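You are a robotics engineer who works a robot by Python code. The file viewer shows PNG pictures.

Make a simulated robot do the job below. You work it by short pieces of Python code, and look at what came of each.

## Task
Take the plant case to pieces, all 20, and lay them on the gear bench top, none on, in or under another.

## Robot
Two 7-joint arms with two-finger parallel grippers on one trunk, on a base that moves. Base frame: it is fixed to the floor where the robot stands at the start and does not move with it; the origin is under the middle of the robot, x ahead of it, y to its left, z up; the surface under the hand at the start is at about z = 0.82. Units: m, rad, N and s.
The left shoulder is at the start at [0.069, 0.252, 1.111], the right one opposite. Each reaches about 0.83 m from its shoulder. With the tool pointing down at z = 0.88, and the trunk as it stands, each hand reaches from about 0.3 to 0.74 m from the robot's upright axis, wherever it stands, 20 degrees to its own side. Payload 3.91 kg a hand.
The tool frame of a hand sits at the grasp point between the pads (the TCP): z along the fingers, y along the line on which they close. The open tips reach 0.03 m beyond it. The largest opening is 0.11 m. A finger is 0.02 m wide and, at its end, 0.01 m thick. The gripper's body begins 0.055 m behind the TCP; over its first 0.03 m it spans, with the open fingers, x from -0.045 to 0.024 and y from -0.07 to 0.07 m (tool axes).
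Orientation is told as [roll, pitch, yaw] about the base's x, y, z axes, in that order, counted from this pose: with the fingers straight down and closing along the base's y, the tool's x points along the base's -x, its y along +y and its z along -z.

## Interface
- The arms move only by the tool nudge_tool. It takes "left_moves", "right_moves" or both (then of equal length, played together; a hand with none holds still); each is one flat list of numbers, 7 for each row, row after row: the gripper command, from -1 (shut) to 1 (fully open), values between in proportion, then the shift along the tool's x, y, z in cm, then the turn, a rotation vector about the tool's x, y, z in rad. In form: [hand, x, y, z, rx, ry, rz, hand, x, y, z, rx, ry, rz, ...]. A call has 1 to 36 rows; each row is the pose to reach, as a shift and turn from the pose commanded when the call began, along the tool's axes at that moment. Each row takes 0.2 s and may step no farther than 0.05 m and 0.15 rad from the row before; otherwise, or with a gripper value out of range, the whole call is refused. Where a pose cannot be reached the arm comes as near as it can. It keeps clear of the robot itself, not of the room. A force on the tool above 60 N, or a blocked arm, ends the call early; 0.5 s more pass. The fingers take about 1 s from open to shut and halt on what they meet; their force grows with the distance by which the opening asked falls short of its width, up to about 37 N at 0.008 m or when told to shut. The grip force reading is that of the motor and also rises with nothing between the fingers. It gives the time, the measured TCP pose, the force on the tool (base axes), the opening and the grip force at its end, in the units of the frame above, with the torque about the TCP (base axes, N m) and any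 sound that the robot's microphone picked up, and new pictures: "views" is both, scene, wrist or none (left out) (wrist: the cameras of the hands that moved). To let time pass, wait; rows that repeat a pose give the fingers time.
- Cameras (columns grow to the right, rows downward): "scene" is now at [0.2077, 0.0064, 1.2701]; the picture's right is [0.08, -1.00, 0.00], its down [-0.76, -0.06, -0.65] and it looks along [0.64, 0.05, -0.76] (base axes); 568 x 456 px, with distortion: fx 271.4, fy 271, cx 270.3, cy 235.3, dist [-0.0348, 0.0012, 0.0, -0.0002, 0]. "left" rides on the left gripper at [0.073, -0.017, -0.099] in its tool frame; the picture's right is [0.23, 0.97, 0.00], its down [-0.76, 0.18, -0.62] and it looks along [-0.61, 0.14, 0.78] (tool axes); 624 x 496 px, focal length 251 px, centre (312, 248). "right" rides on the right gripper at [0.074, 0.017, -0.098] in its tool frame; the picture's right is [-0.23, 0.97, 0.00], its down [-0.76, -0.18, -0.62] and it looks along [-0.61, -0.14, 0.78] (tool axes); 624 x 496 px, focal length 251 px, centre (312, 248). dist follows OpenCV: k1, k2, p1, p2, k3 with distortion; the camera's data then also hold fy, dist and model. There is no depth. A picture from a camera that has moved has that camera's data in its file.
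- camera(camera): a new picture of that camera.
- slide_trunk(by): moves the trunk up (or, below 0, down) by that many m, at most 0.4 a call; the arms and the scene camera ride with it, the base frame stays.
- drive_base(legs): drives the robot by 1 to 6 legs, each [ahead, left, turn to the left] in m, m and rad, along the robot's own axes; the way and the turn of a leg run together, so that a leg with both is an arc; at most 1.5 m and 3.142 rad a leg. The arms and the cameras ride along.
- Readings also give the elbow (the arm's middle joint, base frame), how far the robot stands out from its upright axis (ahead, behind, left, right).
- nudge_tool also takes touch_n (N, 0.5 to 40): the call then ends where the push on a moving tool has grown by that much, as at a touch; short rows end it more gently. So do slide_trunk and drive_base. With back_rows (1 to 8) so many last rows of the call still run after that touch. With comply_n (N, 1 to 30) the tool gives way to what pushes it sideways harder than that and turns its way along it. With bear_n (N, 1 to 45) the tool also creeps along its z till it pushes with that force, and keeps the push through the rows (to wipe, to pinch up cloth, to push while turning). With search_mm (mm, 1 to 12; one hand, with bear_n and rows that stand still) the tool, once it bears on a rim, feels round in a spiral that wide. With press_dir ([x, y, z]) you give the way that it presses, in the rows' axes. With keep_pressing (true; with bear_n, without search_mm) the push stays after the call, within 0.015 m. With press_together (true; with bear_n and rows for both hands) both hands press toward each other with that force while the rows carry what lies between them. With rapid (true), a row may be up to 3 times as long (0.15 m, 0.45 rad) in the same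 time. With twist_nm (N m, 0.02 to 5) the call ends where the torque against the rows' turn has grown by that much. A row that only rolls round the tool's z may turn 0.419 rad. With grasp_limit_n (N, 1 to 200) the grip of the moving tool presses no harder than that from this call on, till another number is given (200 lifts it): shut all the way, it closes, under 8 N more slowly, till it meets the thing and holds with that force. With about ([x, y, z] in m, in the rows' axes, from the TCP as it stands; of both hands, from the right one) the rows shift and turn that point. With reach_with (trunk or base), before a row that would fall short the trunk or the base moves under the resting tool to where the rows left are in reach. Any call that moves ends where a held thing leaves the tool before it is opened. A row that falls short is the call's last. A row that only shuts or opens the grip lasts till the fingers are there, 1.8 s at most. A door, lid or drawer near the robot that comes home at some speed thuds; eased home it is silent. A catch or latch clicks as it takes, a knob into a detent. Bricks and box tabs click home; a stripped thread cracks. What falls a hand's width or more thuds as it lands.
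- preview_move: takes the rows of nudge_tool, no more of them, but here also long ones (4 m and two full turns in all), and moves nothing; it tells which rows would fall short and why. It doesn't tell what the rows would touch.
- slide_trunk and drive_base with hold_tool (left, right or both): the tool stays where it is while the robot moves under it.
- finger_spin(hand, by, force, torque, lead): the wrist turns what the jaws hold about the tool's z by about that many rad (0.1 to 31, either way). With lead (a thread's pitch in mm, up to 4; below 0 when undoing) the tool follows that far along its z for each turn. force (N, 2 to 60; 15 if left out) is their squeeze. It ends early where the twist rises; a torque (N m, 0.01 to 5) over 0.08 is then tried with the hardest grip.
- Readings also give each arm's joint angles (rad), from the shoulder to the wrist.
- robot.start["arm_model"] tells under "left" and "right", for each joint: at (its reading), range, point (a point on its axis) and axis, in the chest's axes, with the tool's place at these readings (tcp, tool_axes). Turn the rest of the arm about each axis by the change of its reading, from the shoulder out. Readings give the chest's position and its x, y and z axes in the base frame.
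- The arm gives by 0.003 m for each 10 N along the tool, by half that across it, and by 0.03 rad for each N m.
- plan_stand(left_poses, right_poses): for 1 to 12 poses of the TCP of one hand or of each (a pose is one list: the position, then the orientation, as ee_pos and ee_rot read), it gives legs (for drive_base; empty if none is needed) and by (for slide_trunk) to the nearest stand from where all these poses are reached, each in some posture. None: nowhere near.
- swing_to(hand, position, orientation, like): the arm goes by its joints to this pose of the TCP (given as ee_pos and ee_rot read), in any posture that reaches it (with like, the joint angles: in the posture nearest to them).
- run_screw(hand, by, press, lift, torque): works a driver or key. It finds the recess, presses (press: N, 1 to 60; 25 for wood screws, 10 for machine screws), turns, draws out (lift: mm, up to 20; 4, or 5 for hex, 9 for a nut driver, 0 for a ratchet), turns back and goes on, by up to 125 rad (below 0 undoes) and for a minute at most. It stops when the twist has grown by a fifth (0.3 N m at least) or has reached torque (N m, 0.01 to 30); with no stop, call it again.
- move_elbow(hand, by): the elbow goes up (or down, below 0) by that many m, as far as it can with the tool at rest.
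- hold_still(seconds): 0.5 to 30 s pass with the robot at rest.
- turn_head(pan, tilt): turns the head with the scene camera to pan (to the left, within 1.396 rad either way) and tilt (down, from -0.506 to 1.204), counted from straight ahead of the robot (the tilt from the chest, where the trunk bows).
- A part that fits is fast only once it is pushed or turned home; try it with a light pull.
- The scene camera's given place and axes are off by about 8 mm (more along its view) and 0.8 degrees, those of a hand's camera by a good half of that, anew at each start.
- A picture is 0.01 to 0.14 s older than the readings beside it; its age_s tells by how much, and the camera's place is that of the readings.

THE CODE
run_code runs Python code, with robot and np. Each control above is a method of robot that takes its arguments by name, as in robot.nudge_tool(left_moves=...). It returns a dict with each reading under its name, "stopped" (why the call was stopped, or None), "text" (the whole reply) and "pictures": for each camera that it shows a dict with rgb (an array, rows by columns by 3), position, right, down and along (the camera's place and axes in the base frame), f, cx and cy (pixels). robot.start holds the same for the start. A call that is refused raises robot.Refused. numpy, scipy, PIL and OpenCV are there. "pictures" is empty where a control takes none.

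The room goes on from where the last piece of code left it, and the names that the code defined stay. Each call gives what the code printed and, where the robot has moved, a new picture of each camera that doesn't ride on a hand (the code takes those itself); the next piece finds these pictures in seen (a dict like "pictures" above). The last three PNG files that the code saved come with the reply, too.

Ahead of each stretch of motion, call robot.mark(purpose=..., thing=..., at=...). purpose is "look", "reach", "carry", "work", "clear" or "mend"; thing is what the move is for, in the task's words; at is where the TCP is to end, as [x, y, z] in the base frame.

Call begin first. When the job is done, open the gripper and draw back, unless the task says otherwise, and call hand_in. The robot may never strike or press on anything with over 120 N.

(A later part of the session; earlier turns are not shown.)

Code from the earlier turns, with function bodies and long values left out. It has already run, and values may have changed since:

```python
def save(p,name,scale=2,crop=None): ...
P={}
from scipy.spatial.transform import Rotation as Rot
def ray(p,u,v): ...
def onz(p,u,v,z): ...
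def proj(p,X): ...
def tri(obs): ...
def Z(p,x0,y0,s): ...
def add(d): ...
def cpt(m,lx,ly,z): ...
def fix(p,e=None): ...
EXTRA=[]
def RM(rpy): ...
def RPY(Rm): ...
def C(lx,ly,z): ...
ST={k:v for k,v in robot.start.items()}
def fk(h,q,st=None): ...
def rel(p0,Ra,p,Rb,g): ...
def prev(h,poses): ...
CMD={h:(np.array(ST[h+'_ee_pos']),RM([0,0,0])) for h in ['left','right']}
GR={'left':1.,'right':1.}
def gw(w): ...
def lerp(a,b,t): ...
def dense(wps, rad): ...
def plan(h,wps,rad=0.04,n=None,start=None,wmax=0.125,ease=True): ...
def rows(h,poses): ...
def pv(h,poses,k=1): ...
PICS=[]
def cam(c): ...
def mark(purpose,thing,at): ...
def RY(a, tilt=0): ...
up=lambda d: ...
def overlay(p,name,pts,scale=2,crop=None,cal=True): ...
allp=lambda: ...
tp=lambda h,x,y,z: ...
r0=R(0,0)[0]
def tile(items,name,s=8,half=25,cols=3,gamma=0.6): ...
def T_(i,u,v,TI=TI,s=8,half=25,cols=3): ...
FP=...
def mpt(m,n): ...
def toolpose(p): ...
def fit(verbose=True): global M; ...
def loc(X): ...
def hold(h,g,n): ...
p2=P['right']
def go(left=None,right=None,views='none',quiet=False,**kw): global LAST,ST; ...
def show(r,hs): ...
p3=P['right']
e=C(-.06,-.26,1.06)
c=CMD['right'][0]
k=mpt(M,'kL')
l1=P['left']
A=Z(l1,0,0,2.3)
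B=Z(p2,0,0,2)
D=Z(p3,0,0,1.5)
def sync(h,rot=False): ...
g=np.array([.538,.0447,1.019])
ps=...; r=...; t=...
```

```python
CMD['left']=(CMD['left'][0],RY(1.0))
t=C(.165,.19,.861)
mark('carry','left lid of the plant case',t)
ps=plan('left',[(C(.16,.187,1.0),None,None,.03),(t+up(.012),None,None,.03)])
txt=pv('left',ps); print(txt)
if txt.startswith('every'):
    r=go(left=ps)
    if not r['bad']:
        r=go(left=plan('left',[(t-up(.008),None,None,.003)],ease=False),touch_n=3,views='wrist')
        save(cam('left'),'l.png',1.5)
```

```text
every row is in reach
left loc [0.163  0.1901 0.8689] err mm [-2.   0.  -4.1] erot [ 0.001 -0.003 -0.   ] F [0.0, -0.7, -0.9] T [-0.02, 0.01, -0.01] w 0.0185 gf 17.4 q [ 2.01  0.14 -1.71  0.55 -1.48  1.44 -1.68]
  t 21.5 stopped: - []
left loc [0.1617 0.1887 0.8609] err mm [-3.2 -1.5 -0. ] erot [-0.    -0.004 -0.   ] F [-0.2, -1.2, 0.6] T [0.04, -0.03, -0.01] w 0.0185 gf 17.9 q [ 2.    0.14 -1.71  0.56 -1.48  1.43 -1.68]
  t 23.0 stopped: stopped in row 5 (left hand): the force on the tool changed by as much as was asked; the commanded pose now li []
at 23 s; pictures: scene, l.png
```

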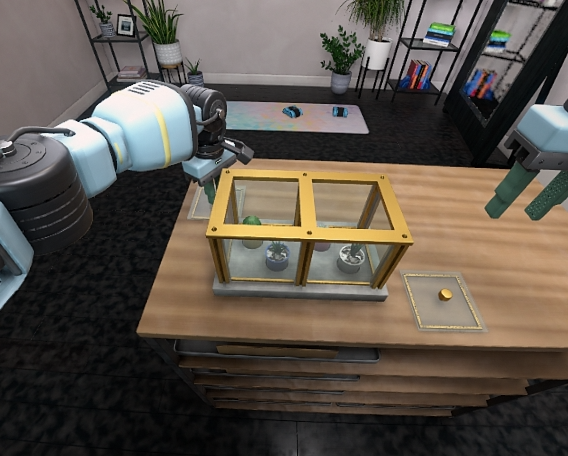

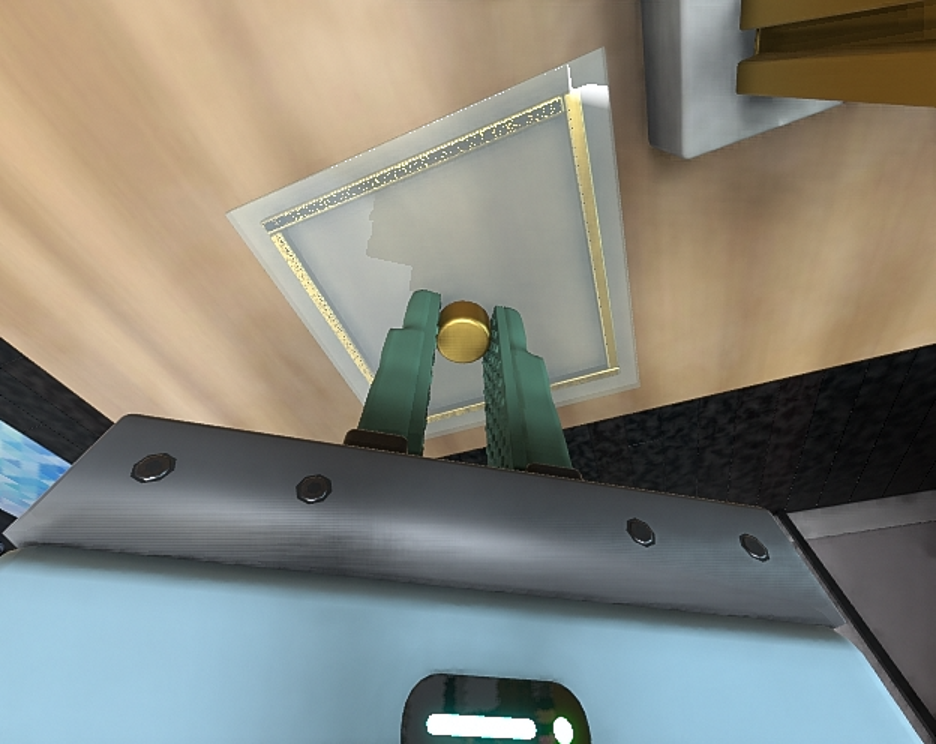

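```python
l2=P['left']
c=(np.array(ST['left_ee_pos'])+toolpose(l2)[0])/2; CMD['left']=(c,RY(1.0))
e=C(-.03,.25,1.07)
mark('clear','left lid of the plant case',e)
ps=hold('left',gw(.045),1)+plan('left',[(c+up(.04),None,None,.025),(C(.14,.2,1.0),),(e,)],start=(c,RY(1.0),gw(.045)))
txt=pv('left',ps); print(txt)
assert txt.startswith('every')
r=go(left=ps)
g=C(0,0,.995)
mark('reach','top frame of the plant case',g)
ps=plan('right',[(g+up(.065),RY(0),gw(.055)),(g+up(.03),None,None,.02)],rad=.03)
txt=pv('right',ps); print(txt)
assert txt.startswith('every')
r=go(right=ps)
p4=cam('right'); overlay(p4,'r.png',allp()+[C(0,0,M['zt'])],2.3,(0,0,624,380)); print(loc(toolpose(p4)[0]))
```

```text
every row is in reach
left loc [-0.0288  0.2512  1.073 ] err mm [1.1 1.3 3. ] erot [ 0.001 -0.005 -0.001] F [-0.2, 0.3, 0.5] T [-0.01, 0.02, -0.05] w 0.0448 gf 0.1 q [ 2.41  0.78 -1.58  1.76 -1.3   1.74 -1.09]
  t 26.1 stopped: - []
every row is in reach
right loc [ 0.0006 -0.0015  1.0239] err mm [ 0.7 -1.5 -1.1] erot [ 0.004  0.005 -0.003] F [-1.4, 0.3, 0.3] T [0.02, -0.03, 0.05] w 0.0552 gf 0.0 q [ 2.28  0.21 -1.57  1.36 -1.38  1.66 -2.03]
  t 28.6 stopped: - []
[-0.001   0.      1.0229]
at 29 s; pictures: scene, r.png
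```

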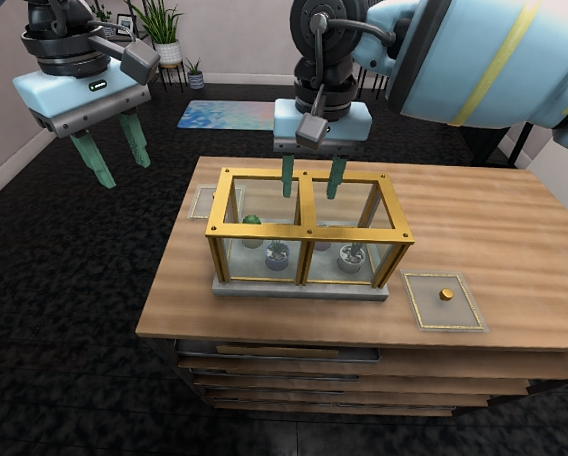

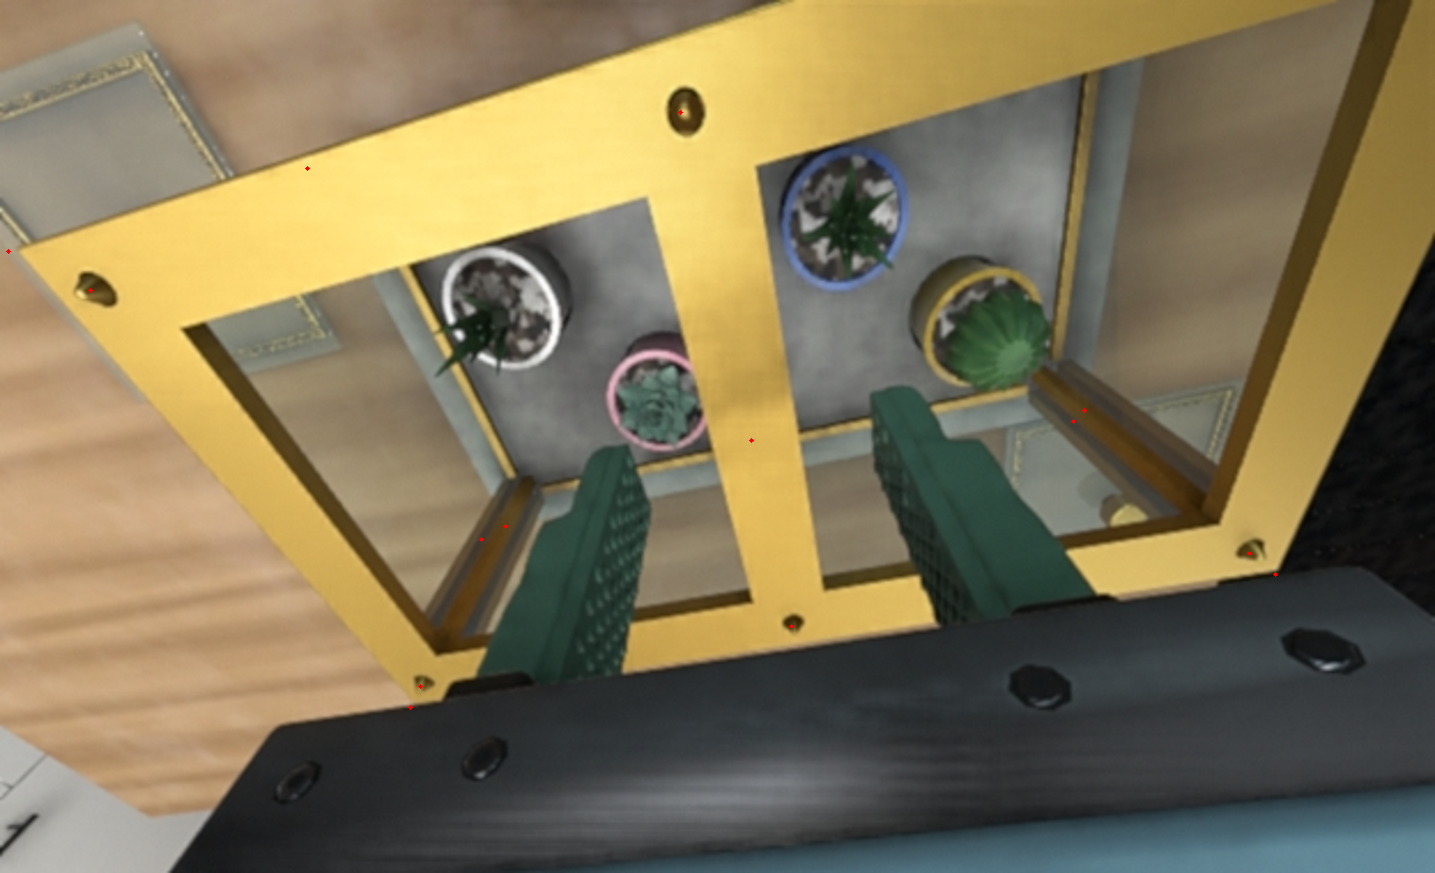

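```python
A=Z(p4,0,0,2.3)
add(dict(hNM=[A(686,111)],hNR=[A(96,289)],hFR=[A(423,684)],hFM=[A(793,623)],hFL=[A(1251,550)],cNR=[A(19,249)]))
fit()
q=fix(p4); X=onz(q,*A(180,327)[1:],M['zt']); print(loc(X))
for dz in (.006,.007,.008,.01): print(dz,(proj(q,X-up(dz))[0]+.5)*2.3)
g=C(0,0,M['zt']+.021)
mark('reach','top frame of the plant case',g)
r=go(right=plan('right',[(g,RY(0),gw(.045),.015)])+[(g,RY(0),-1)],grasp_limit_n=200)
if not r['bad'] and 0.018<r['right_width']<0.03:
    mark('carry','top frame of the plant case',C(-.067,-.5,.851))
    r=go(right=plan('right',[(g+up(.025),None,None,.005)]),touch_n=25,views='both')
    save(P['right'],'r.png',2); save(P['scene'],'s.png',4,(180,100,440,320))
```

```text
cx 0.5413±0.0007, cy -0.0223±0.0003, yaw 0.0535±0.0015, a 0.1354±0.0003, b 0.0677±0.0002, zt 0.9812±0.0016, fa 0.1454±0.0003, fb 0.0779±0.0002, ba 0.1551±0.0003, bb 0.0866±0.0004, zb 0.8444±0.0017, z0 0.8219±0.0017, zk 1.0039±0.0016, ka 0.0677±0.0002, ex 0.3654±0.0009, ey 0.2425±0.0009, fx0 -0.0006±0.0007, fxh 0.0097±0.0001, fdy 0.0011±0.0002, fz 0.0305±0.0015
{'scene': array([-0.002 , -0.0037,  0.0113,  0.0073, -0.    , -0.0174]), 'left': array([ 0.002 , -0.0009,  0.003 ,  0.0086, -0.0003,  0.0029]), 'right': array([-0.0063,  0.0063,  0.0086, -0.0045, -0.0079, -0.0098])}
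rms 0.3409734492849238 [('cNL', 'left', array([-0.3,  1. ])), ('bNR', 'right', array([ 0.6, -1. ])), ('uNR', 'right', array([-0.8,  1.1]))]
[-0.0566 -0.1223  0.9812]
0.006 [199.2434 320.1755]
0.007 [202.2307 319.0065]
0.008 [205.1842 317.8507]
0.01 [210.9924 315.5778]
right loc [-0.0004 -0.0016  1.0013] err mm [-0.3 -1.7 -0.9] erot [ 0.004  0.003 -0.002] F [-0.1, 1.4, -0.2] T [0.05, -0.02, -0.01] w 0.0218 gf 37.3 q [ 2.24  0.22 -1.58  1.39 -1.4   1.62 -2.02]
  t 29.9 stopped: - []
right loc [ 0.0009 -0.0009  1.0271] err mm [ 0.9 -0.9 -0.1] erot [ 0.002  0.004 -0.002] F [-0.5, -0.7, -4.2] T [0.02, 0.01, -0.01] w 0.0217 gf 36.9 q [ 2.28  0.21 -1.56  1.36 -1.38  1.67 -2.04]
  t 31.6 stopped: - []
at 32 s; pictures: scene, r.png, s.png
```

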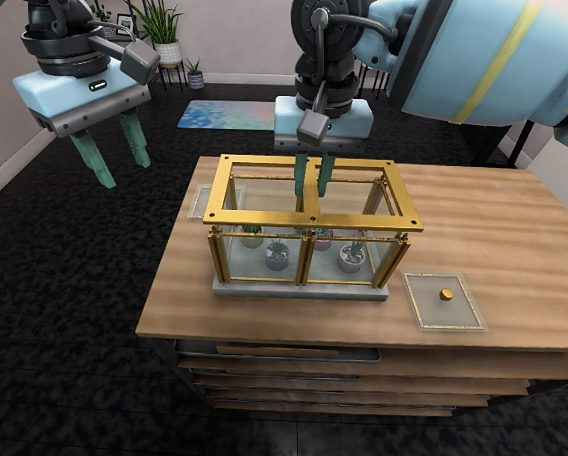

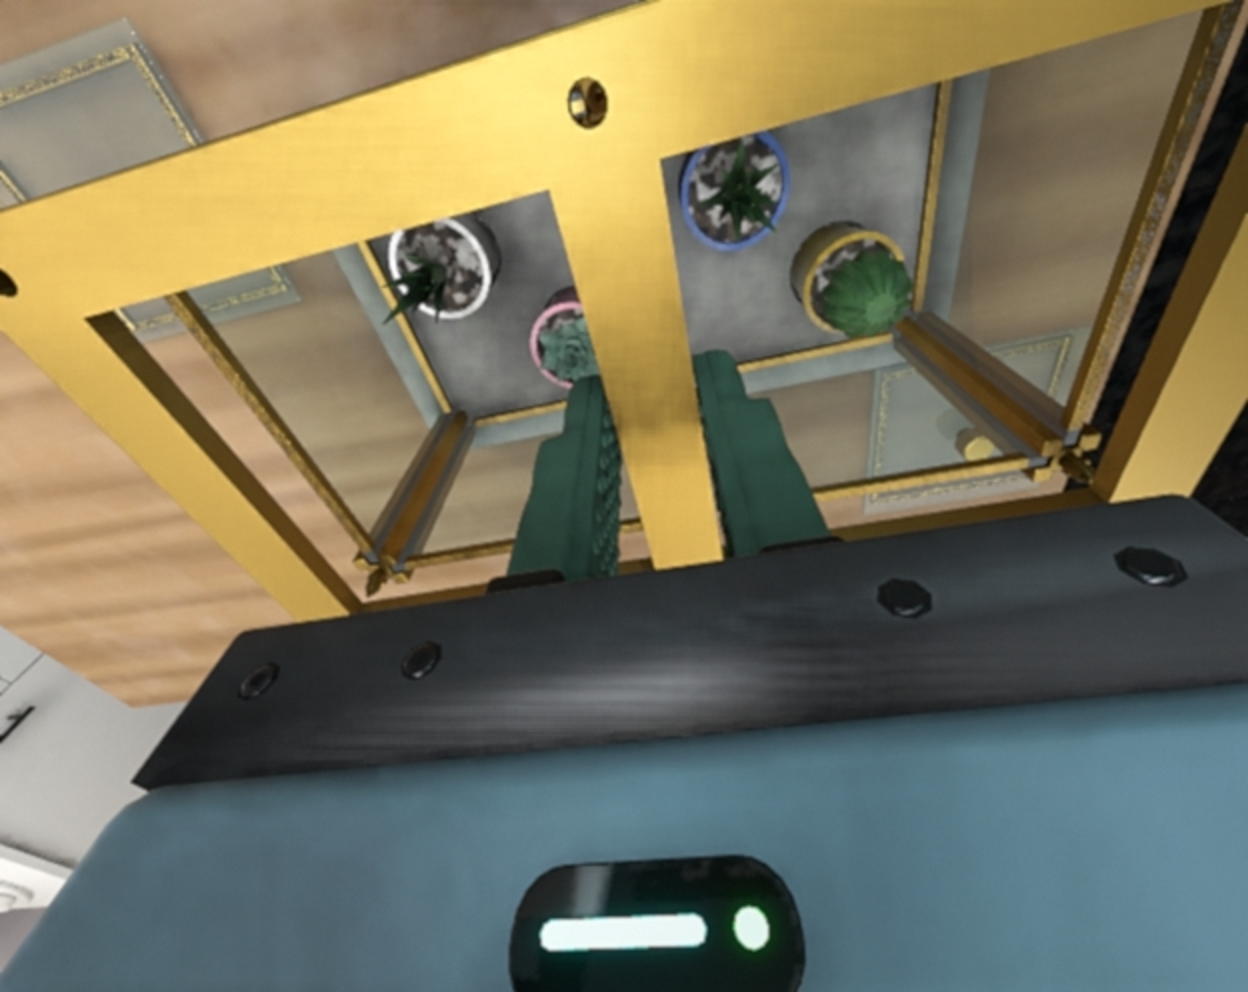

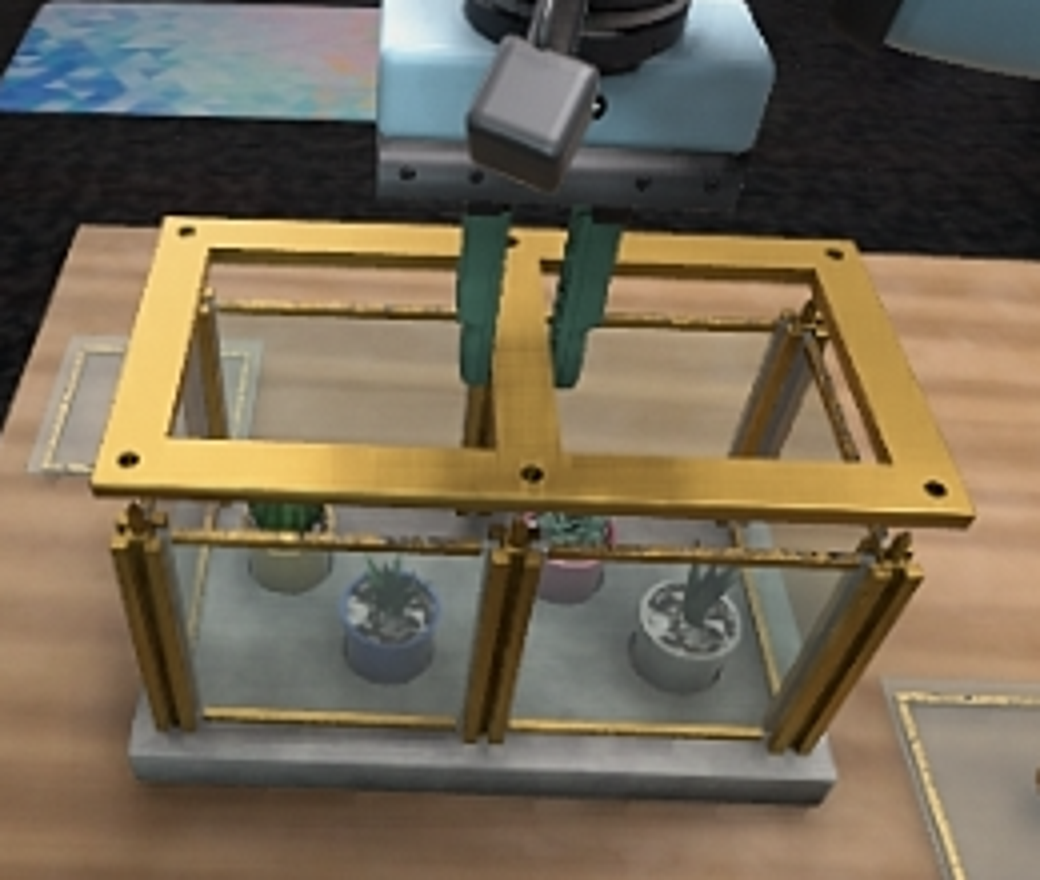

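```python
p5=P['right']
t=C(-.067,-.50,.852)
mark('carry','top frame of the plant case',t)
ps=plan('right',[(C(-.005,-.03,1.045),None,None,.03),(C(-.05,-.36,1.04),),(C(-.067,-.50,.94),),(t+up(.012),None,None,.025)],rad=[.02,.06,.04])
txt=pv('right',ps); print(txt)
assert txt.startswith('every')
r=go(right=ps)
if not r['bad']:
    r=go(right=plan('right',[(t-up(.008),None,None,.003)],ease=False),touch_n=5,views='wrist')
    save(cam('right'),'r.png',1.5)
```

```text
every row is in reach
right loc [-0.0669 -0.5025  0.8644] err mm [ 0.2 -2.5  0.4] erot [ 0.002  0.004 -0.002] F [0.2, -0.2, -3.9] T [-0.03, 0.0, 0.0] w 0.0217 gf 37.8 q [ 1.99  1.26 -1.66  1.46 -1.57  1.41 -2.99]
  t 35.7 stopped: - []
right loc [-0.067  -0.5007  0.8498] err mm [ 0.  -0.7 -0. ] erot [ 0.001  0.003 -0.004] F [-0.2, 0.6, -2.2] T [0.01, -0.03, 0.01] w 0.0217 gf 37.3 q [ 1.96  1.25 -1.66  1.46 -1.58  1.38 -2.98]
  t 37.5 stopped: stopped in row 6 (right hand): the force on the tool changed by as much as was asked; the commanded pose now l []
at 37 s; pictures: scene, r.png
```

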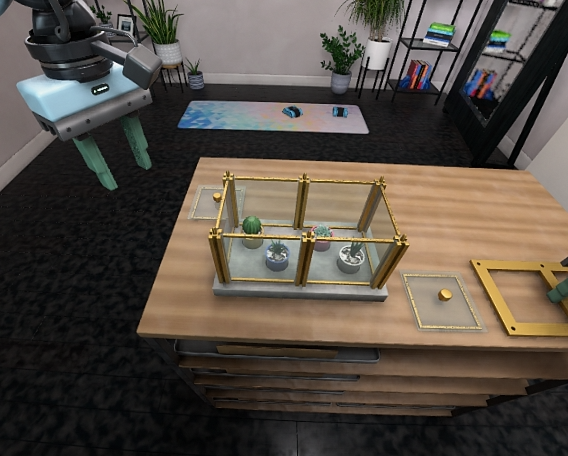

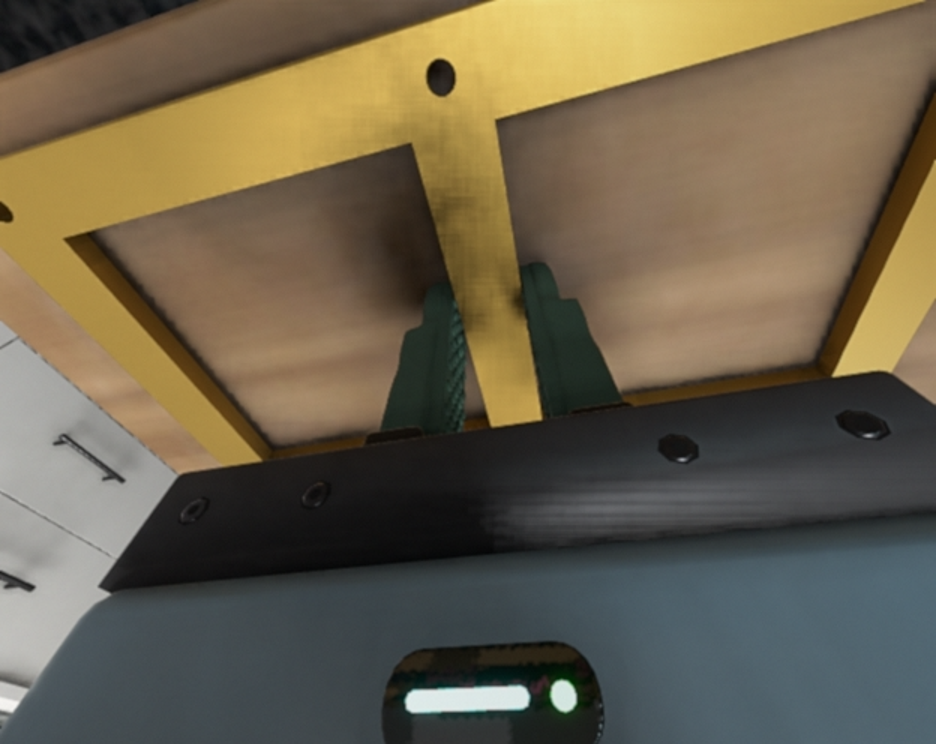

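```python
EXTRA.append(lambda m:(m['z0']-.8203)/.0007)
fit()
print('cabinet',onz(fix(r0),5,92,0),onz(fix(r0),70,168,0))
s2=cam('scene'); save(s2,'s.png',5,(190,150,430,310))
Z0=.820
def RL(phi,th,lean=0):  # tool pointing to azimuth phi (case axes), th below the horizontal
    return Rot.from_euler('z',phi).as_matrix()@RY(-np.pi/2,np.pi/2-th)
PANE={'NR':(-.0677,-.0677,0),'NL':(-.0677,.0677,0),'FR':(.0677,-.0677,0),'FL':(.0677,.0677,0),'R':(0,-.1354,np.pi/2),'L':(0,.1354,np.pi/2)}
st=(CMD['right'][0],CMD['right'][1],0)
for n,(lx,ly,ph) in PANE.items():
    k=C(lx,ly,.977); Rg=RL(ph,np.pi/2)
    print(n,pv('right',plan('right',[(C(-.067,-.45,1.05),),(k+up(.06),Rg),(k,),(k+up(.145),)])))
def laypose(cx,cy,phi,th=np.radians(30),H=.13,d=.025):
    Rl=RL(phi,th); piv=C(cx+np.cos(phi)*H/2,cy+np.sin(phi)*H/2,Z0+.002)
    return piv-Rl[:,2]*(H-d+.03),Rl,piv
for cx,cy,phi in [(.26,-.26,0),(.26,-.41,0),(.26,-.56,0),(.25,-.56,-.3),(.11,-.27,0),(.11,-.27,np.pi/2),(.11,-.42,0),(.11,-.42,np.pi/2),(.11,-.57,0)]:
    tcp,Rl,_=laypose(cx,cy,phi); k=C(-.0677,-.0677,.977)
    print(cx,cy,phi,pv('right',plan('right',[(C(-.067,-.45,1.05),),(k+up(.06),RL(0,np.pi/2)),(k,),(k+up(.145),),(C(0,-.26,1.12),),(tcp+up(.06),Rl),(tcp,)])))
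```

```text
cx 0.5414±0.0007, cy -0.0223±0.0003, yaw 0.0535±0.0015, a 0.1354±0.0003, b 0.0677±0.0002, zt 0.9800±0.0008, fa 0.1455±0.0003, fb 0.0779±0.0002, ba 0.1552±0.0003, bb 0.0866±0.0004, zb 0.8430±0.0007, z0 0.8205±0.0006, zk 1.0027±0.0009, ka 0.0678±0.0002, ex 0.3654±0.0009, ey 0.2427±0.0008, fx0 -0.0006±0.0007, fxh 0.0096±0.0001, fdy 0.0011±0.0002, fz 0.0315±0.0010
{'scene': array([-0.002 , -0.0032,  0.0121,  0.0069, -0.0001, -0.0174]), 'left': array([ 0.002 , -0.0015,  0.0039,  0.0088, -0.0002,  0.0029]), 'right': array([-0.0063,  0.0056,  0.0095, -0.0045, -0.008 , -0.0098])}
rms 0.3408792551929679 [('cNL', 'left', array([-0.3,  1. ])), ('bNR', 'right', array([ 0.6, -1. ])), ('uNR', 'right', array([-0.8,  1.1]))]
cabinet [ 0.1753 -1.5761  0.    ] [ 0.5388 -1.575   0.    ]
NR every row is in reach
NL every row is in reach
FR every row is in reach
FL right hand would fall short: row 22, 23, 24 (row 22: the arm would meet the robot's body; short by 0.009 m and 0.0 rad; no clear posture reaches the last pose from here; it does with the base 0.1 m ahead and 0.0 to the left; it does with the tool turned by [0.384, -0.349, 0.0] rad about the base axes; with reach_with the robot looks for a place from which the rows are in reach)
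R every row is in reach
L right hand would fall short: row 23, 24, 25 (row 23: the arm would meet the robot's body; short by 0.029 m and 0.0 rad; no clear posture reaches the last pose from here; it does with the base 0.1 m ahead and 0.0 to the left; it does with the tool turned by [0.262, 0.017, 0.0] rad about the base axes; with reach_with the robot looks for a place from which the rows are in reach)
0.26 -0.26 0 every row is in reach
0.26 -0.41 0 every row is in reach
0.26 -0.56 0 right hand would fall short: row 36 (row 36: the arm is stretched; short by 0.019 m and 0.0 rad; the last pose is in reach with the trunk moved by -0.05 m; with reach_with the robot looks for a place from which the rows are in reach)
0.25 -0.56 -0.3 every row is in reach
0.11 -0.27 0 every row is in reach
0.11 -0.27 1.5707963267948966 right hand would fall short: row 34, 35, 36 (row 34: joint 7 at its end (1 is at the shoulder); short by 0.017 m and 0.122 rad; the last pose is in reach with the trunk moved by -0.1 m; with reach_with the robot looks for a place from which the rows are in reach)
0.11 -0.42 0 every row is in reach
0.11 -0.42 1.5707963267948966 right hand would fall short: row 33, 34, 35, 36 (row 33: joint 7 at its end (1 is at the shoulder); short by 0.022 m and 0.14 rad; no clear posture reaches the last pose from here; it does with the base 0.2 m ahead and 0.0 to the left; with reach_with the robot looks for a place from which the rows are in reach)
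0.11 -0.57 0 every row is in reach
at 37 s; pictures: scene, s.png
```

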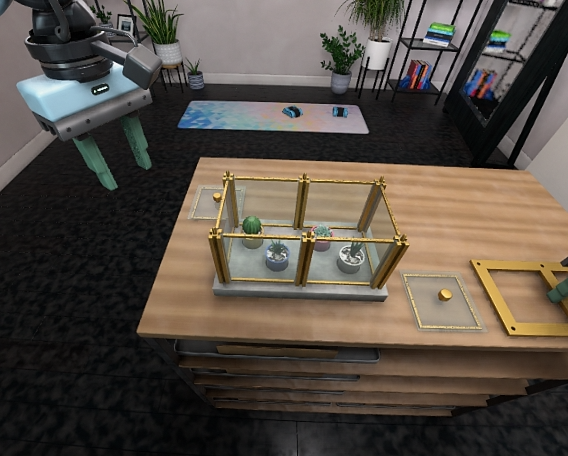

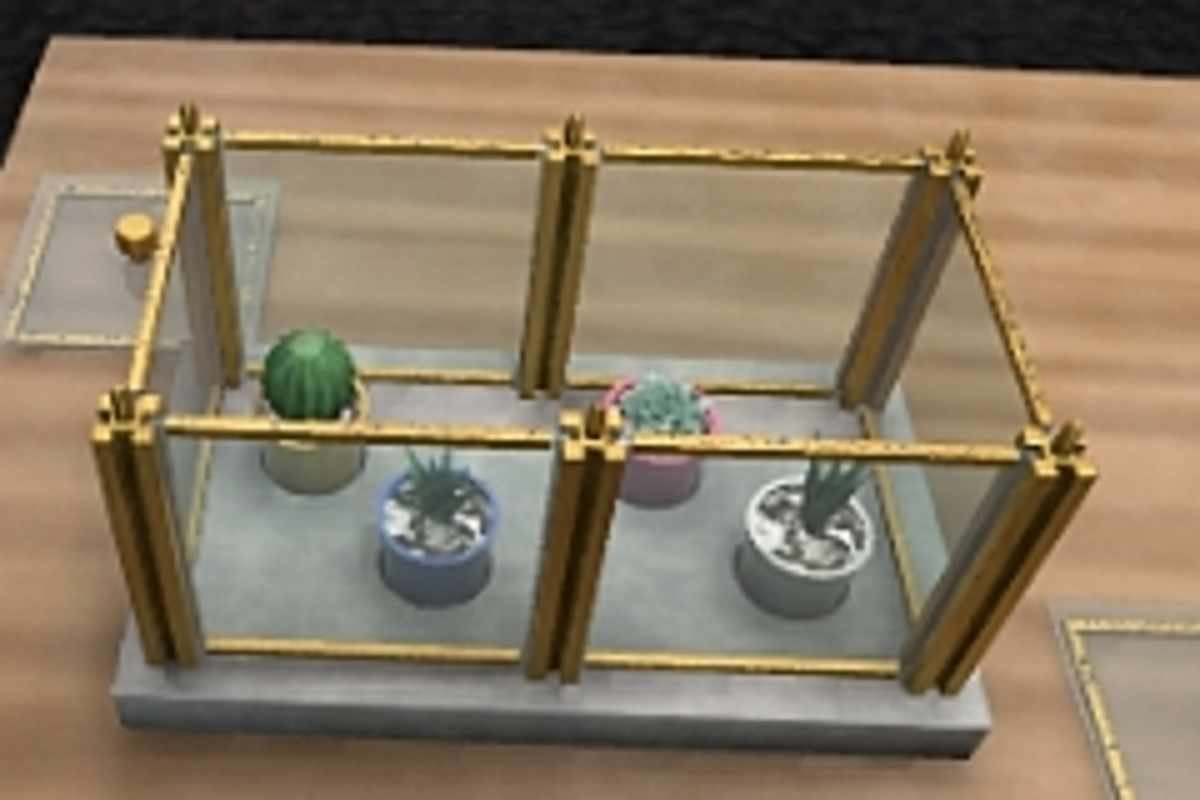

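```python
def RG(ph,lean=0):  # top grasp, closing across the pane; lean about the closing axis
    return RL(ph,np.pi/2)@Rot.from_euler('y',lean).as_matrix()
def short(t): return t[:150]
for n,lx,ly,ph,lean in [('FL',.0677,.04,0,0),('FL',.0677,.03,0,0),('FL',.0677,.0677,0,.3),('L',-.035,.1354,np.pi/2,0),('L',-.035,.1354,-np.pi/2,0),('L',0,.1354,-np.pi/2,0),('L',0,.1354,np.pi/2,-.3),('L',-.03,.1354,np.pi/2,-.3),('L',-.03,.1354,np.pi/2,.3),('L',0,.1354,-np.pi/2,.3),('R',0,-.1354,-np.pi/2,0)]:
    k=C(lx,ly,.972); Rg=RG(ph,lean)
    print(n,lx,ly,round(ph,2),lean,np.round(Rg[:,2],2),short(pv('right',plan('right',[(C(-.067,-.45,1.05),),(C(-.02,-.2,1.05),RG(0)),(k+up(.06),Rg),(k,),(k+up(.145),)],rad=.02))))
for cx,cy,phi,th in [(.255,-.55,0,25),(.25,-.54,0,30),(.25,-.56,-.15,30),(.255,-.57,-.2,30)]:
    tcp,Rl,_=laypose(cx,cy,phi,np.radians(th)); k=C(-.0677,-.0677,.977)
    print(cx,cy,phi,short(pv('right',plan('right',[(C(-.067,-.45,1.05),),(k+up(.06),RL(0,np.pi/2)),(k,),(k+up(.145),),(C(0,-.26,1.12),),(tcp+up(.06),Rl),(tcp,)]))))
S2=Z(s2,190,150,5); q=fix(s2)
def onplane(p,u,v,axis,val):
    o,d=ray(p,u,v); a=loc(o); b=loc(o+d)-a; return a+b*(val-a[axis])/b[axis]
for uv in [(170,422),(550,437),(635,440),(1015,453)]: print(onplane(q,*S2(*uv)[1:],0,-.0677))
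for uv in [(228,140),(540,150),(605,153),(920,163)]: print(onplane(q,*S2(*uv)[1:],0,.0677))
for uv in [(210,648),(520,660),(590,662),(895,671)]: print(onplane(q,*S2(*uv)[1:],0,-.0697))
```

```text
FL 0.0677 0.04 0 0 [ 0.  0. -1.] right hand would fall short: row 30 (row 30: the arm would meet the robot's body; short by 0.013 m and 0.0 rad; the last pose is in reach with the tru
FL 0.0677 0.03 0 0 [ 0.  0. -1.] every row is in reach
FL 0.0677 0.0677 0 0.3 [-0.02  0.3  -0.96] every row is in reach
L -0.035 0.1354 1.57 0 [ 0.  0. -1.] right hand would fall short: row 30, 31, 32, 33, 34, 35 (row 30: the arm would meet the other arm; short by 0.016 m and 0.07 rad; the last pose is in 
L -0.035 0.1354 -1.57 0 [ 0.  0. -1.] right hand would fall short: row 31, 32, 33, 34, 35, 36 (row 31: the arm would meet the other arm; short by 0.018 m and 0.07 rad; the last pose is in 
L 0 0.1354 -1.57 0 [ 0.  0. -1.] right hand would fall short: row 34, 35, 36 (row 34: the arm would meet the robot's body; short by 0.02 m and 0.0 rad; no clear posture reaches the la
L 0 0.1354 1.57 -0.3 [ 0.3   0.02 -0.96] right hand would fall short: row 30, 31, 32, 33, 34, 35 (row 30: the arm would meet the other arm; short by 0.021 m and 0.105 rad; another posture of 
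L -0.03 0.1354 1.57 -0.3 [ 0.3   0.02 -0.96] right hand would fall short: row 30, 31, 32, 33, 34, 35 (row 30: the arm would meet the other arm; short by 0.017 m and 0.087 rad; another posture of 
L -0.03 0.1354 1.57 0.3 [-0.3  -0.02 -0.96] right hand would fall short: row 30, 31, 32, 33, 34, 35 (row 30: the arm would meet the robot's body; short by 0.008 m and 0.035 rad; no clear posture
L 0 0.1354 -1.57 0.3 [ 0.3   0.02 -0.96] right hand would fall short: row 31, 32, 33, 34, 35, 36 (row 31: the arm would meet the other arm; short by 0.019 m and 0.087 rad; another posture of 
R 0 -0.1354 -1.57 0 [ 0.  0. -1.] every row is in reach
0.255 -0.55 0 every row is in reach
0.25 -0.54 0 every row is in reach
0.25 -0.56 -0.15 every row is in reach
0.255 -0.57 -0.2 every row is in reach
[-0.0677  0.1224  0.9708]
[-0.0677  0.0121  0.97  ]
[-0.0677 -0.0126  0.97  ]
[-0.0677 -0.1231  0.97  ]
[0.0677 0.1221 0.9689]
[0.0677 0.0108 0.9687]
[ 0.0677 -0.0124  0.9684]
[ 0.0677 -0.1246  0.9688]
[-0.0697  0.1224  0.8496]
[-0.0697  0.0116  0.8493]
[-0.0697 -0.0133  0.8496]
[-0.0697 -0.122   0.8505]
at 37 s; pictures: scene
```

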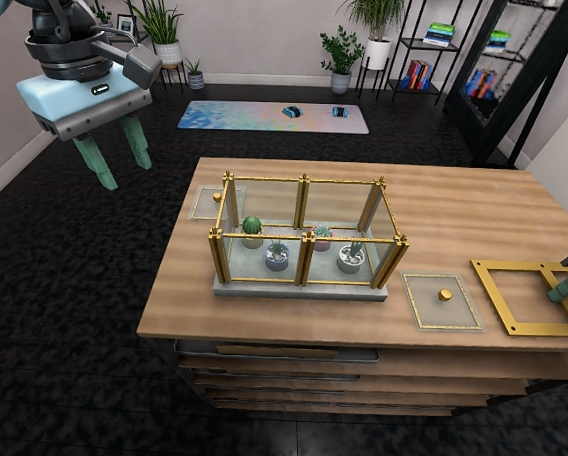

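```python
c=CMD['right'][0]
mark('clear','top frame of the plant case',c+up(.04))
r=go(right=hold('right',gw(.045),1)+plan('right',[(c+up(.035),None,None,.025)],start=(c,RY(0),gw(.045))),quiet=True)
k=C(-.0677,-.0677,.975)
mark('reach','near right glass pane',k)
ps=plan('right',[(C(-.067,-.36,1.05),RY(-.7),gw(.035)),(k+up(.085),RG(0)),(k+up(.042),None,None,.02)],rad=[.08,.03])
txt=pv('right',ps); print(txt); assert txt.startswith('every')
r=go(right=ps)
def edgepts(n,z=.970):
    lx,ly,ph=PANE[n]
    return [C(lx+(t if ph else 0),ly+(0 if ph else t),z) for t in np.linspace(-.055,.055,7)]
p6=cam('right'); overlay(p6,'r.png',sum([edgepts(n) for n in PANE],[])+[mpt(M,'bNR'),mpt(M,'bNL')],2.3,(0,0,624,380)); print(loc(toolpose(p6)[0]))
```

```text
every row is in reach
right loc [-0.0685 -0.0695  1.0199] err mm [-0.7 -1.9  2.9] erot [-0.002 -0.    -0.006] F [-0.5, -0.5, 0.0] T [0.0, 0.01, -0.01] w 0.036 gf 0.0 q [ 2.29  0.49 -1.57  1.79 -1.35  1.64 -0.31]
  t 42.8 stopped: - []
[-0.07   -0.0677  1.0207]
at 43 s; pictures: scene, r.png
```

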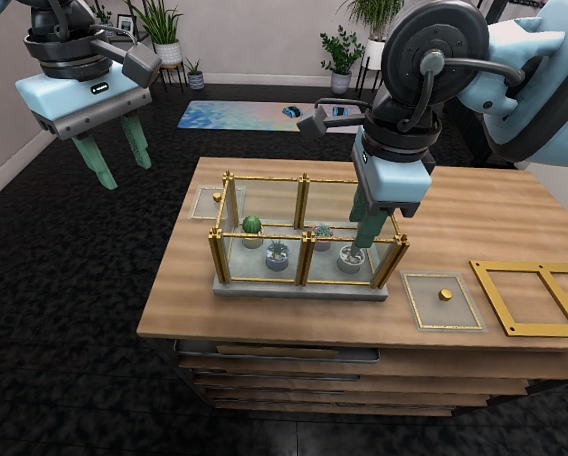

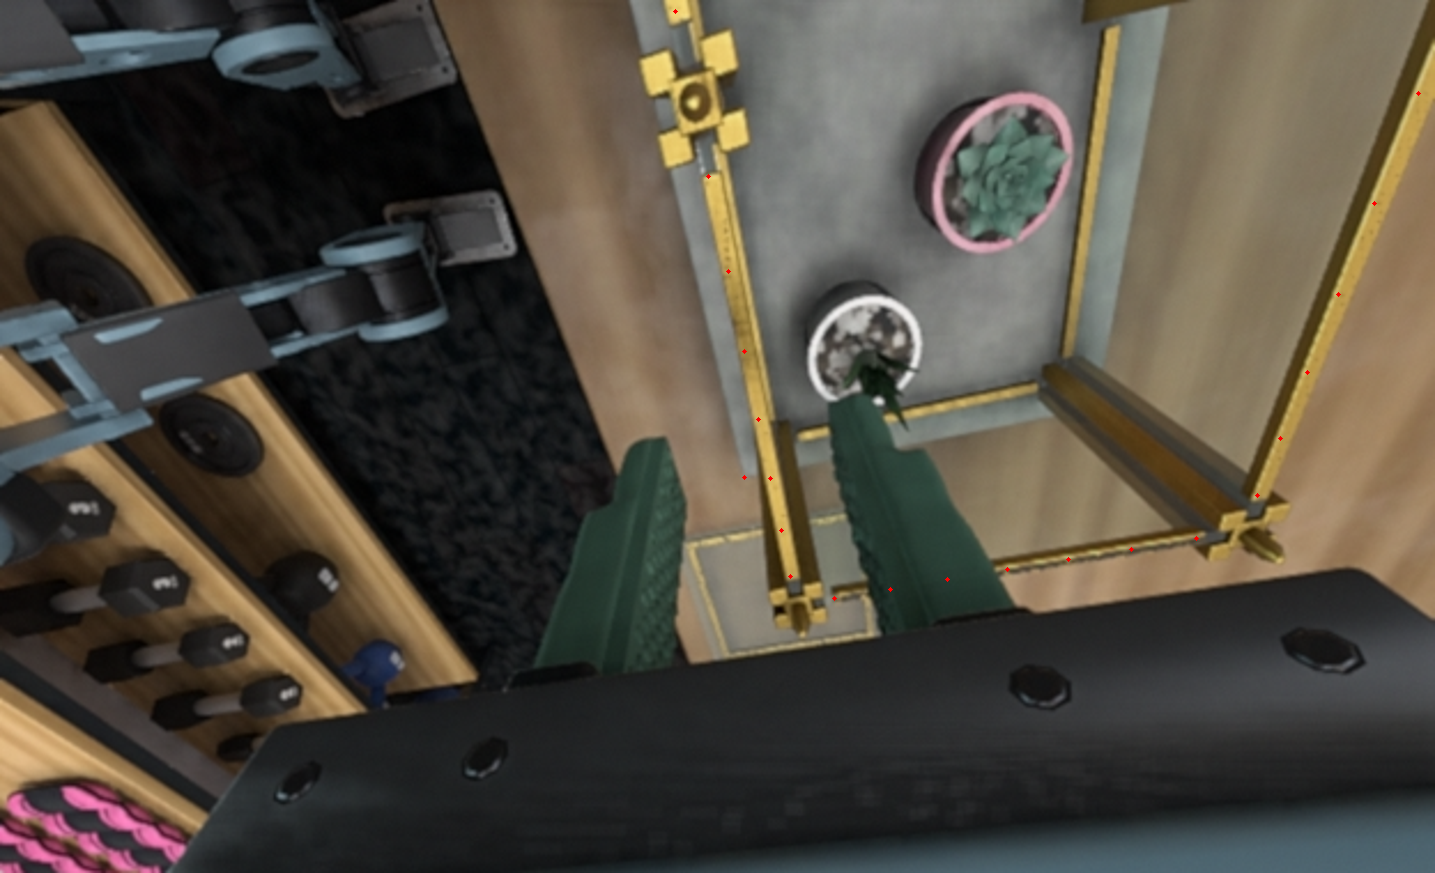

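```python
CMD['right']=(CMD['right'][0]+np.array([-.001,-.0005,.003]),CMD['right'][1])
g=C(-.0672,-.0677,.9755)
mark('reach','near right glass pane',g)
r=go(right=plan('right',[(g,RG(0),gw(.025),.02)])+[(g,RG(0),-1)],grasp_limit_n=25)
if not r['bad'] and 0.0005<r['right_width']<0.008 and np.hypot(*r['right_ft_force'][:2])<6:
    mark('carry','near right glass pane',laypose(.26,-.26,0)[0])
    r=go(right=plan('right',[(g+up(.035),None,None,.005)],ease=False),touch_n=10,views='both')
    save(P['right'],'r.png',2); save(P['scene'],'s.png',4,(180,100,440,320))
```

```text
right loc [-0.0664 -0.0658  0.975 ] err mm [ 0.7  2.  -0.5] erot [-0.002  0.002 -0.004] F [0.2, -0.4, -0.3] T [0.0, -0.01, 0.01] w 0.0037 gf 22.3 q [ 2.22  0.49 -1.62  1.81 -1.44  1.56 -0.3 ]
  t 45.6 stopped: - []
right loc [-0.0664 -0.0668  1.01  ] err mm [ 0.7  1.  -0.5] erot [-0.     0.002 -0.004] F [-0.4, 1.3, -0.6] T [0.03, -0.02, 0.03] w 0.0037 gf 22.3 q [ 2.26  0.49 -1.58  1.79 -1.38  1.62 -0.32]
  t 47.4 stopped: - []
at 47 s; pictures: scene, r.png, s.png
```

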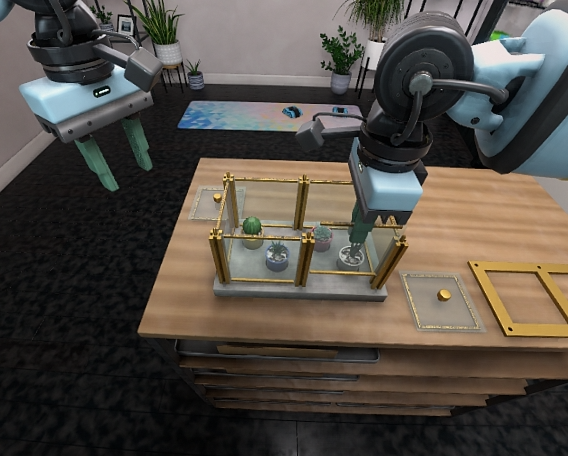

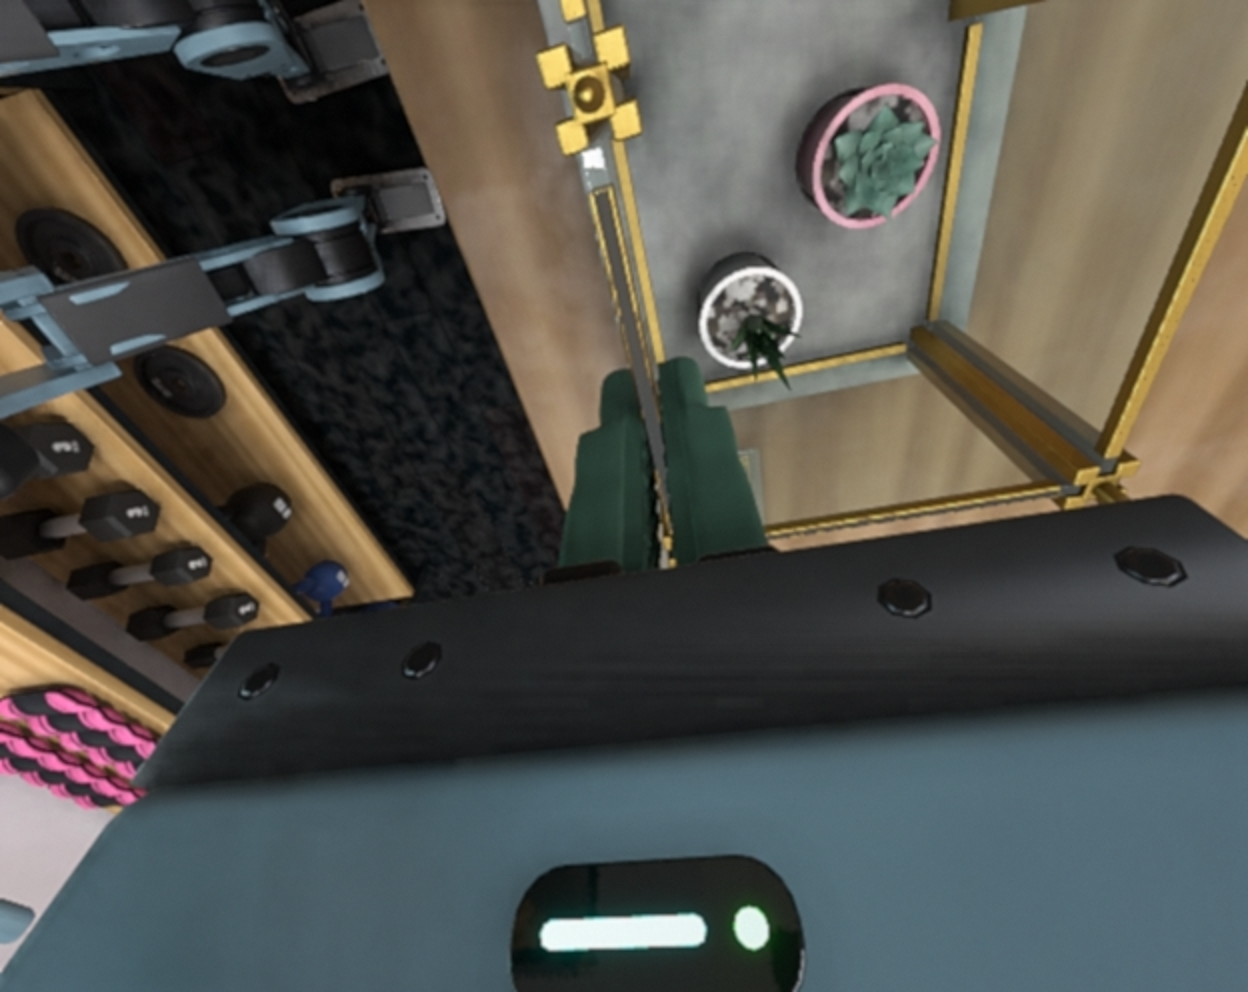

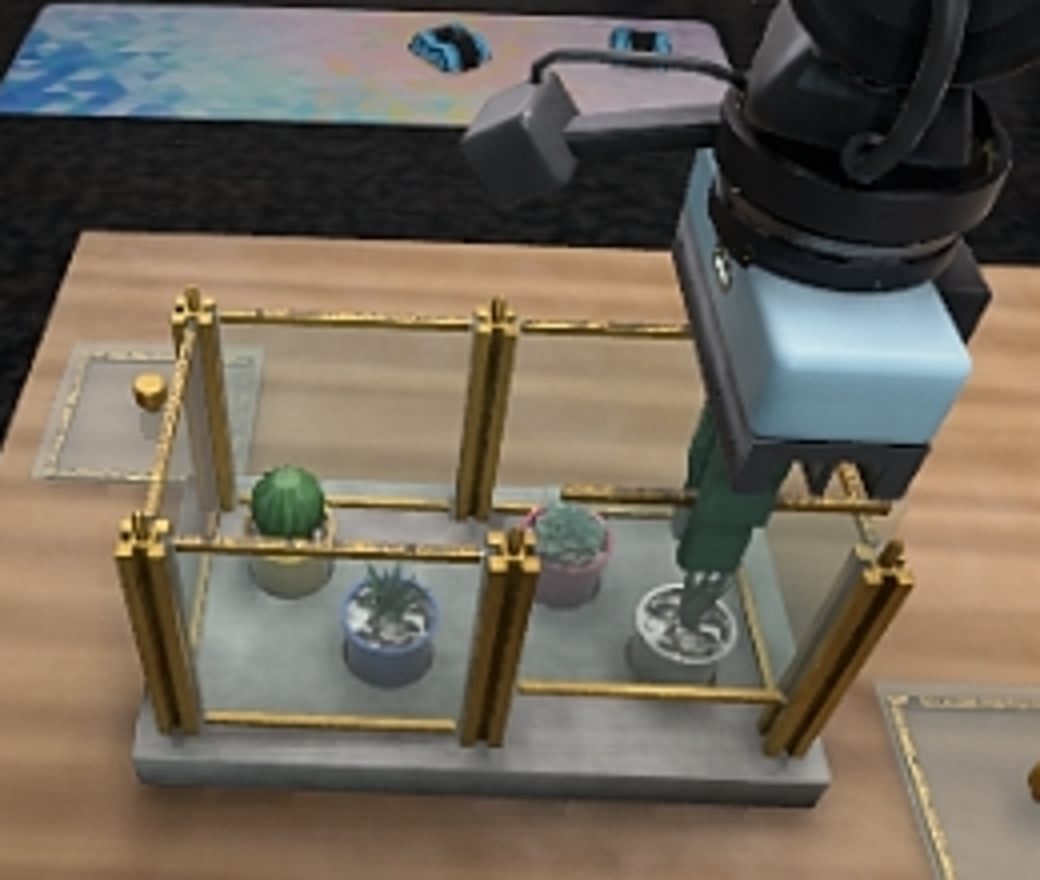

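```python
ZB=.843; H=.128
def laypose(cx,cy,phi,th=np.radians(30),D=.1325):
    Rl=RL(phi,th); piv=C(cx+np.cos(phi)*H/2,cy+np.sin(phi)*H/2,Z0+.0025)
    return piv-Rl[:,2]*D,Rl,piv
tcp,Rl,piv=laypose(.262,-.26,0)
mark('carry','near right glass pane',tcp)
ps=plan('right',[(g+up(.135),None,None,.018),(g+up(.158),None,None,.025),(C(.0,-.25,1.115),RL(0,np.radians(62))),(tcp+up(.045),Rl),(tcp+up(.012),None,None,.02),(tcp,None,None,.008)],rad=[0,.015,.05,.02,0])
txt=pv('right',ps); print(len(ps),txt); assert txt.startswith('every')
r=go(right=ps)
p7=cam('right'); save(p7,'r.png',2); save(cam('scene'),'s.png',4,(330,110,568,320))
```

```text
22 every row is in reach
right loc [ 0.2119 -0.2613  0.8867] err mm [ 0.7 -1.3 -2. ] erot [ 0.001 -0.003 -0.006] F [-0.2, 0.1, 0.3] T [0.02, 0.06, 0.04] w 0.0037 gf 22.0 q [ 1.82  0.65 -1.58  1.26 -2.66  0.62 -0.41]
  t 52.1 stopped: - []
at 52 s; pictures: scene, r.png, s.png
```

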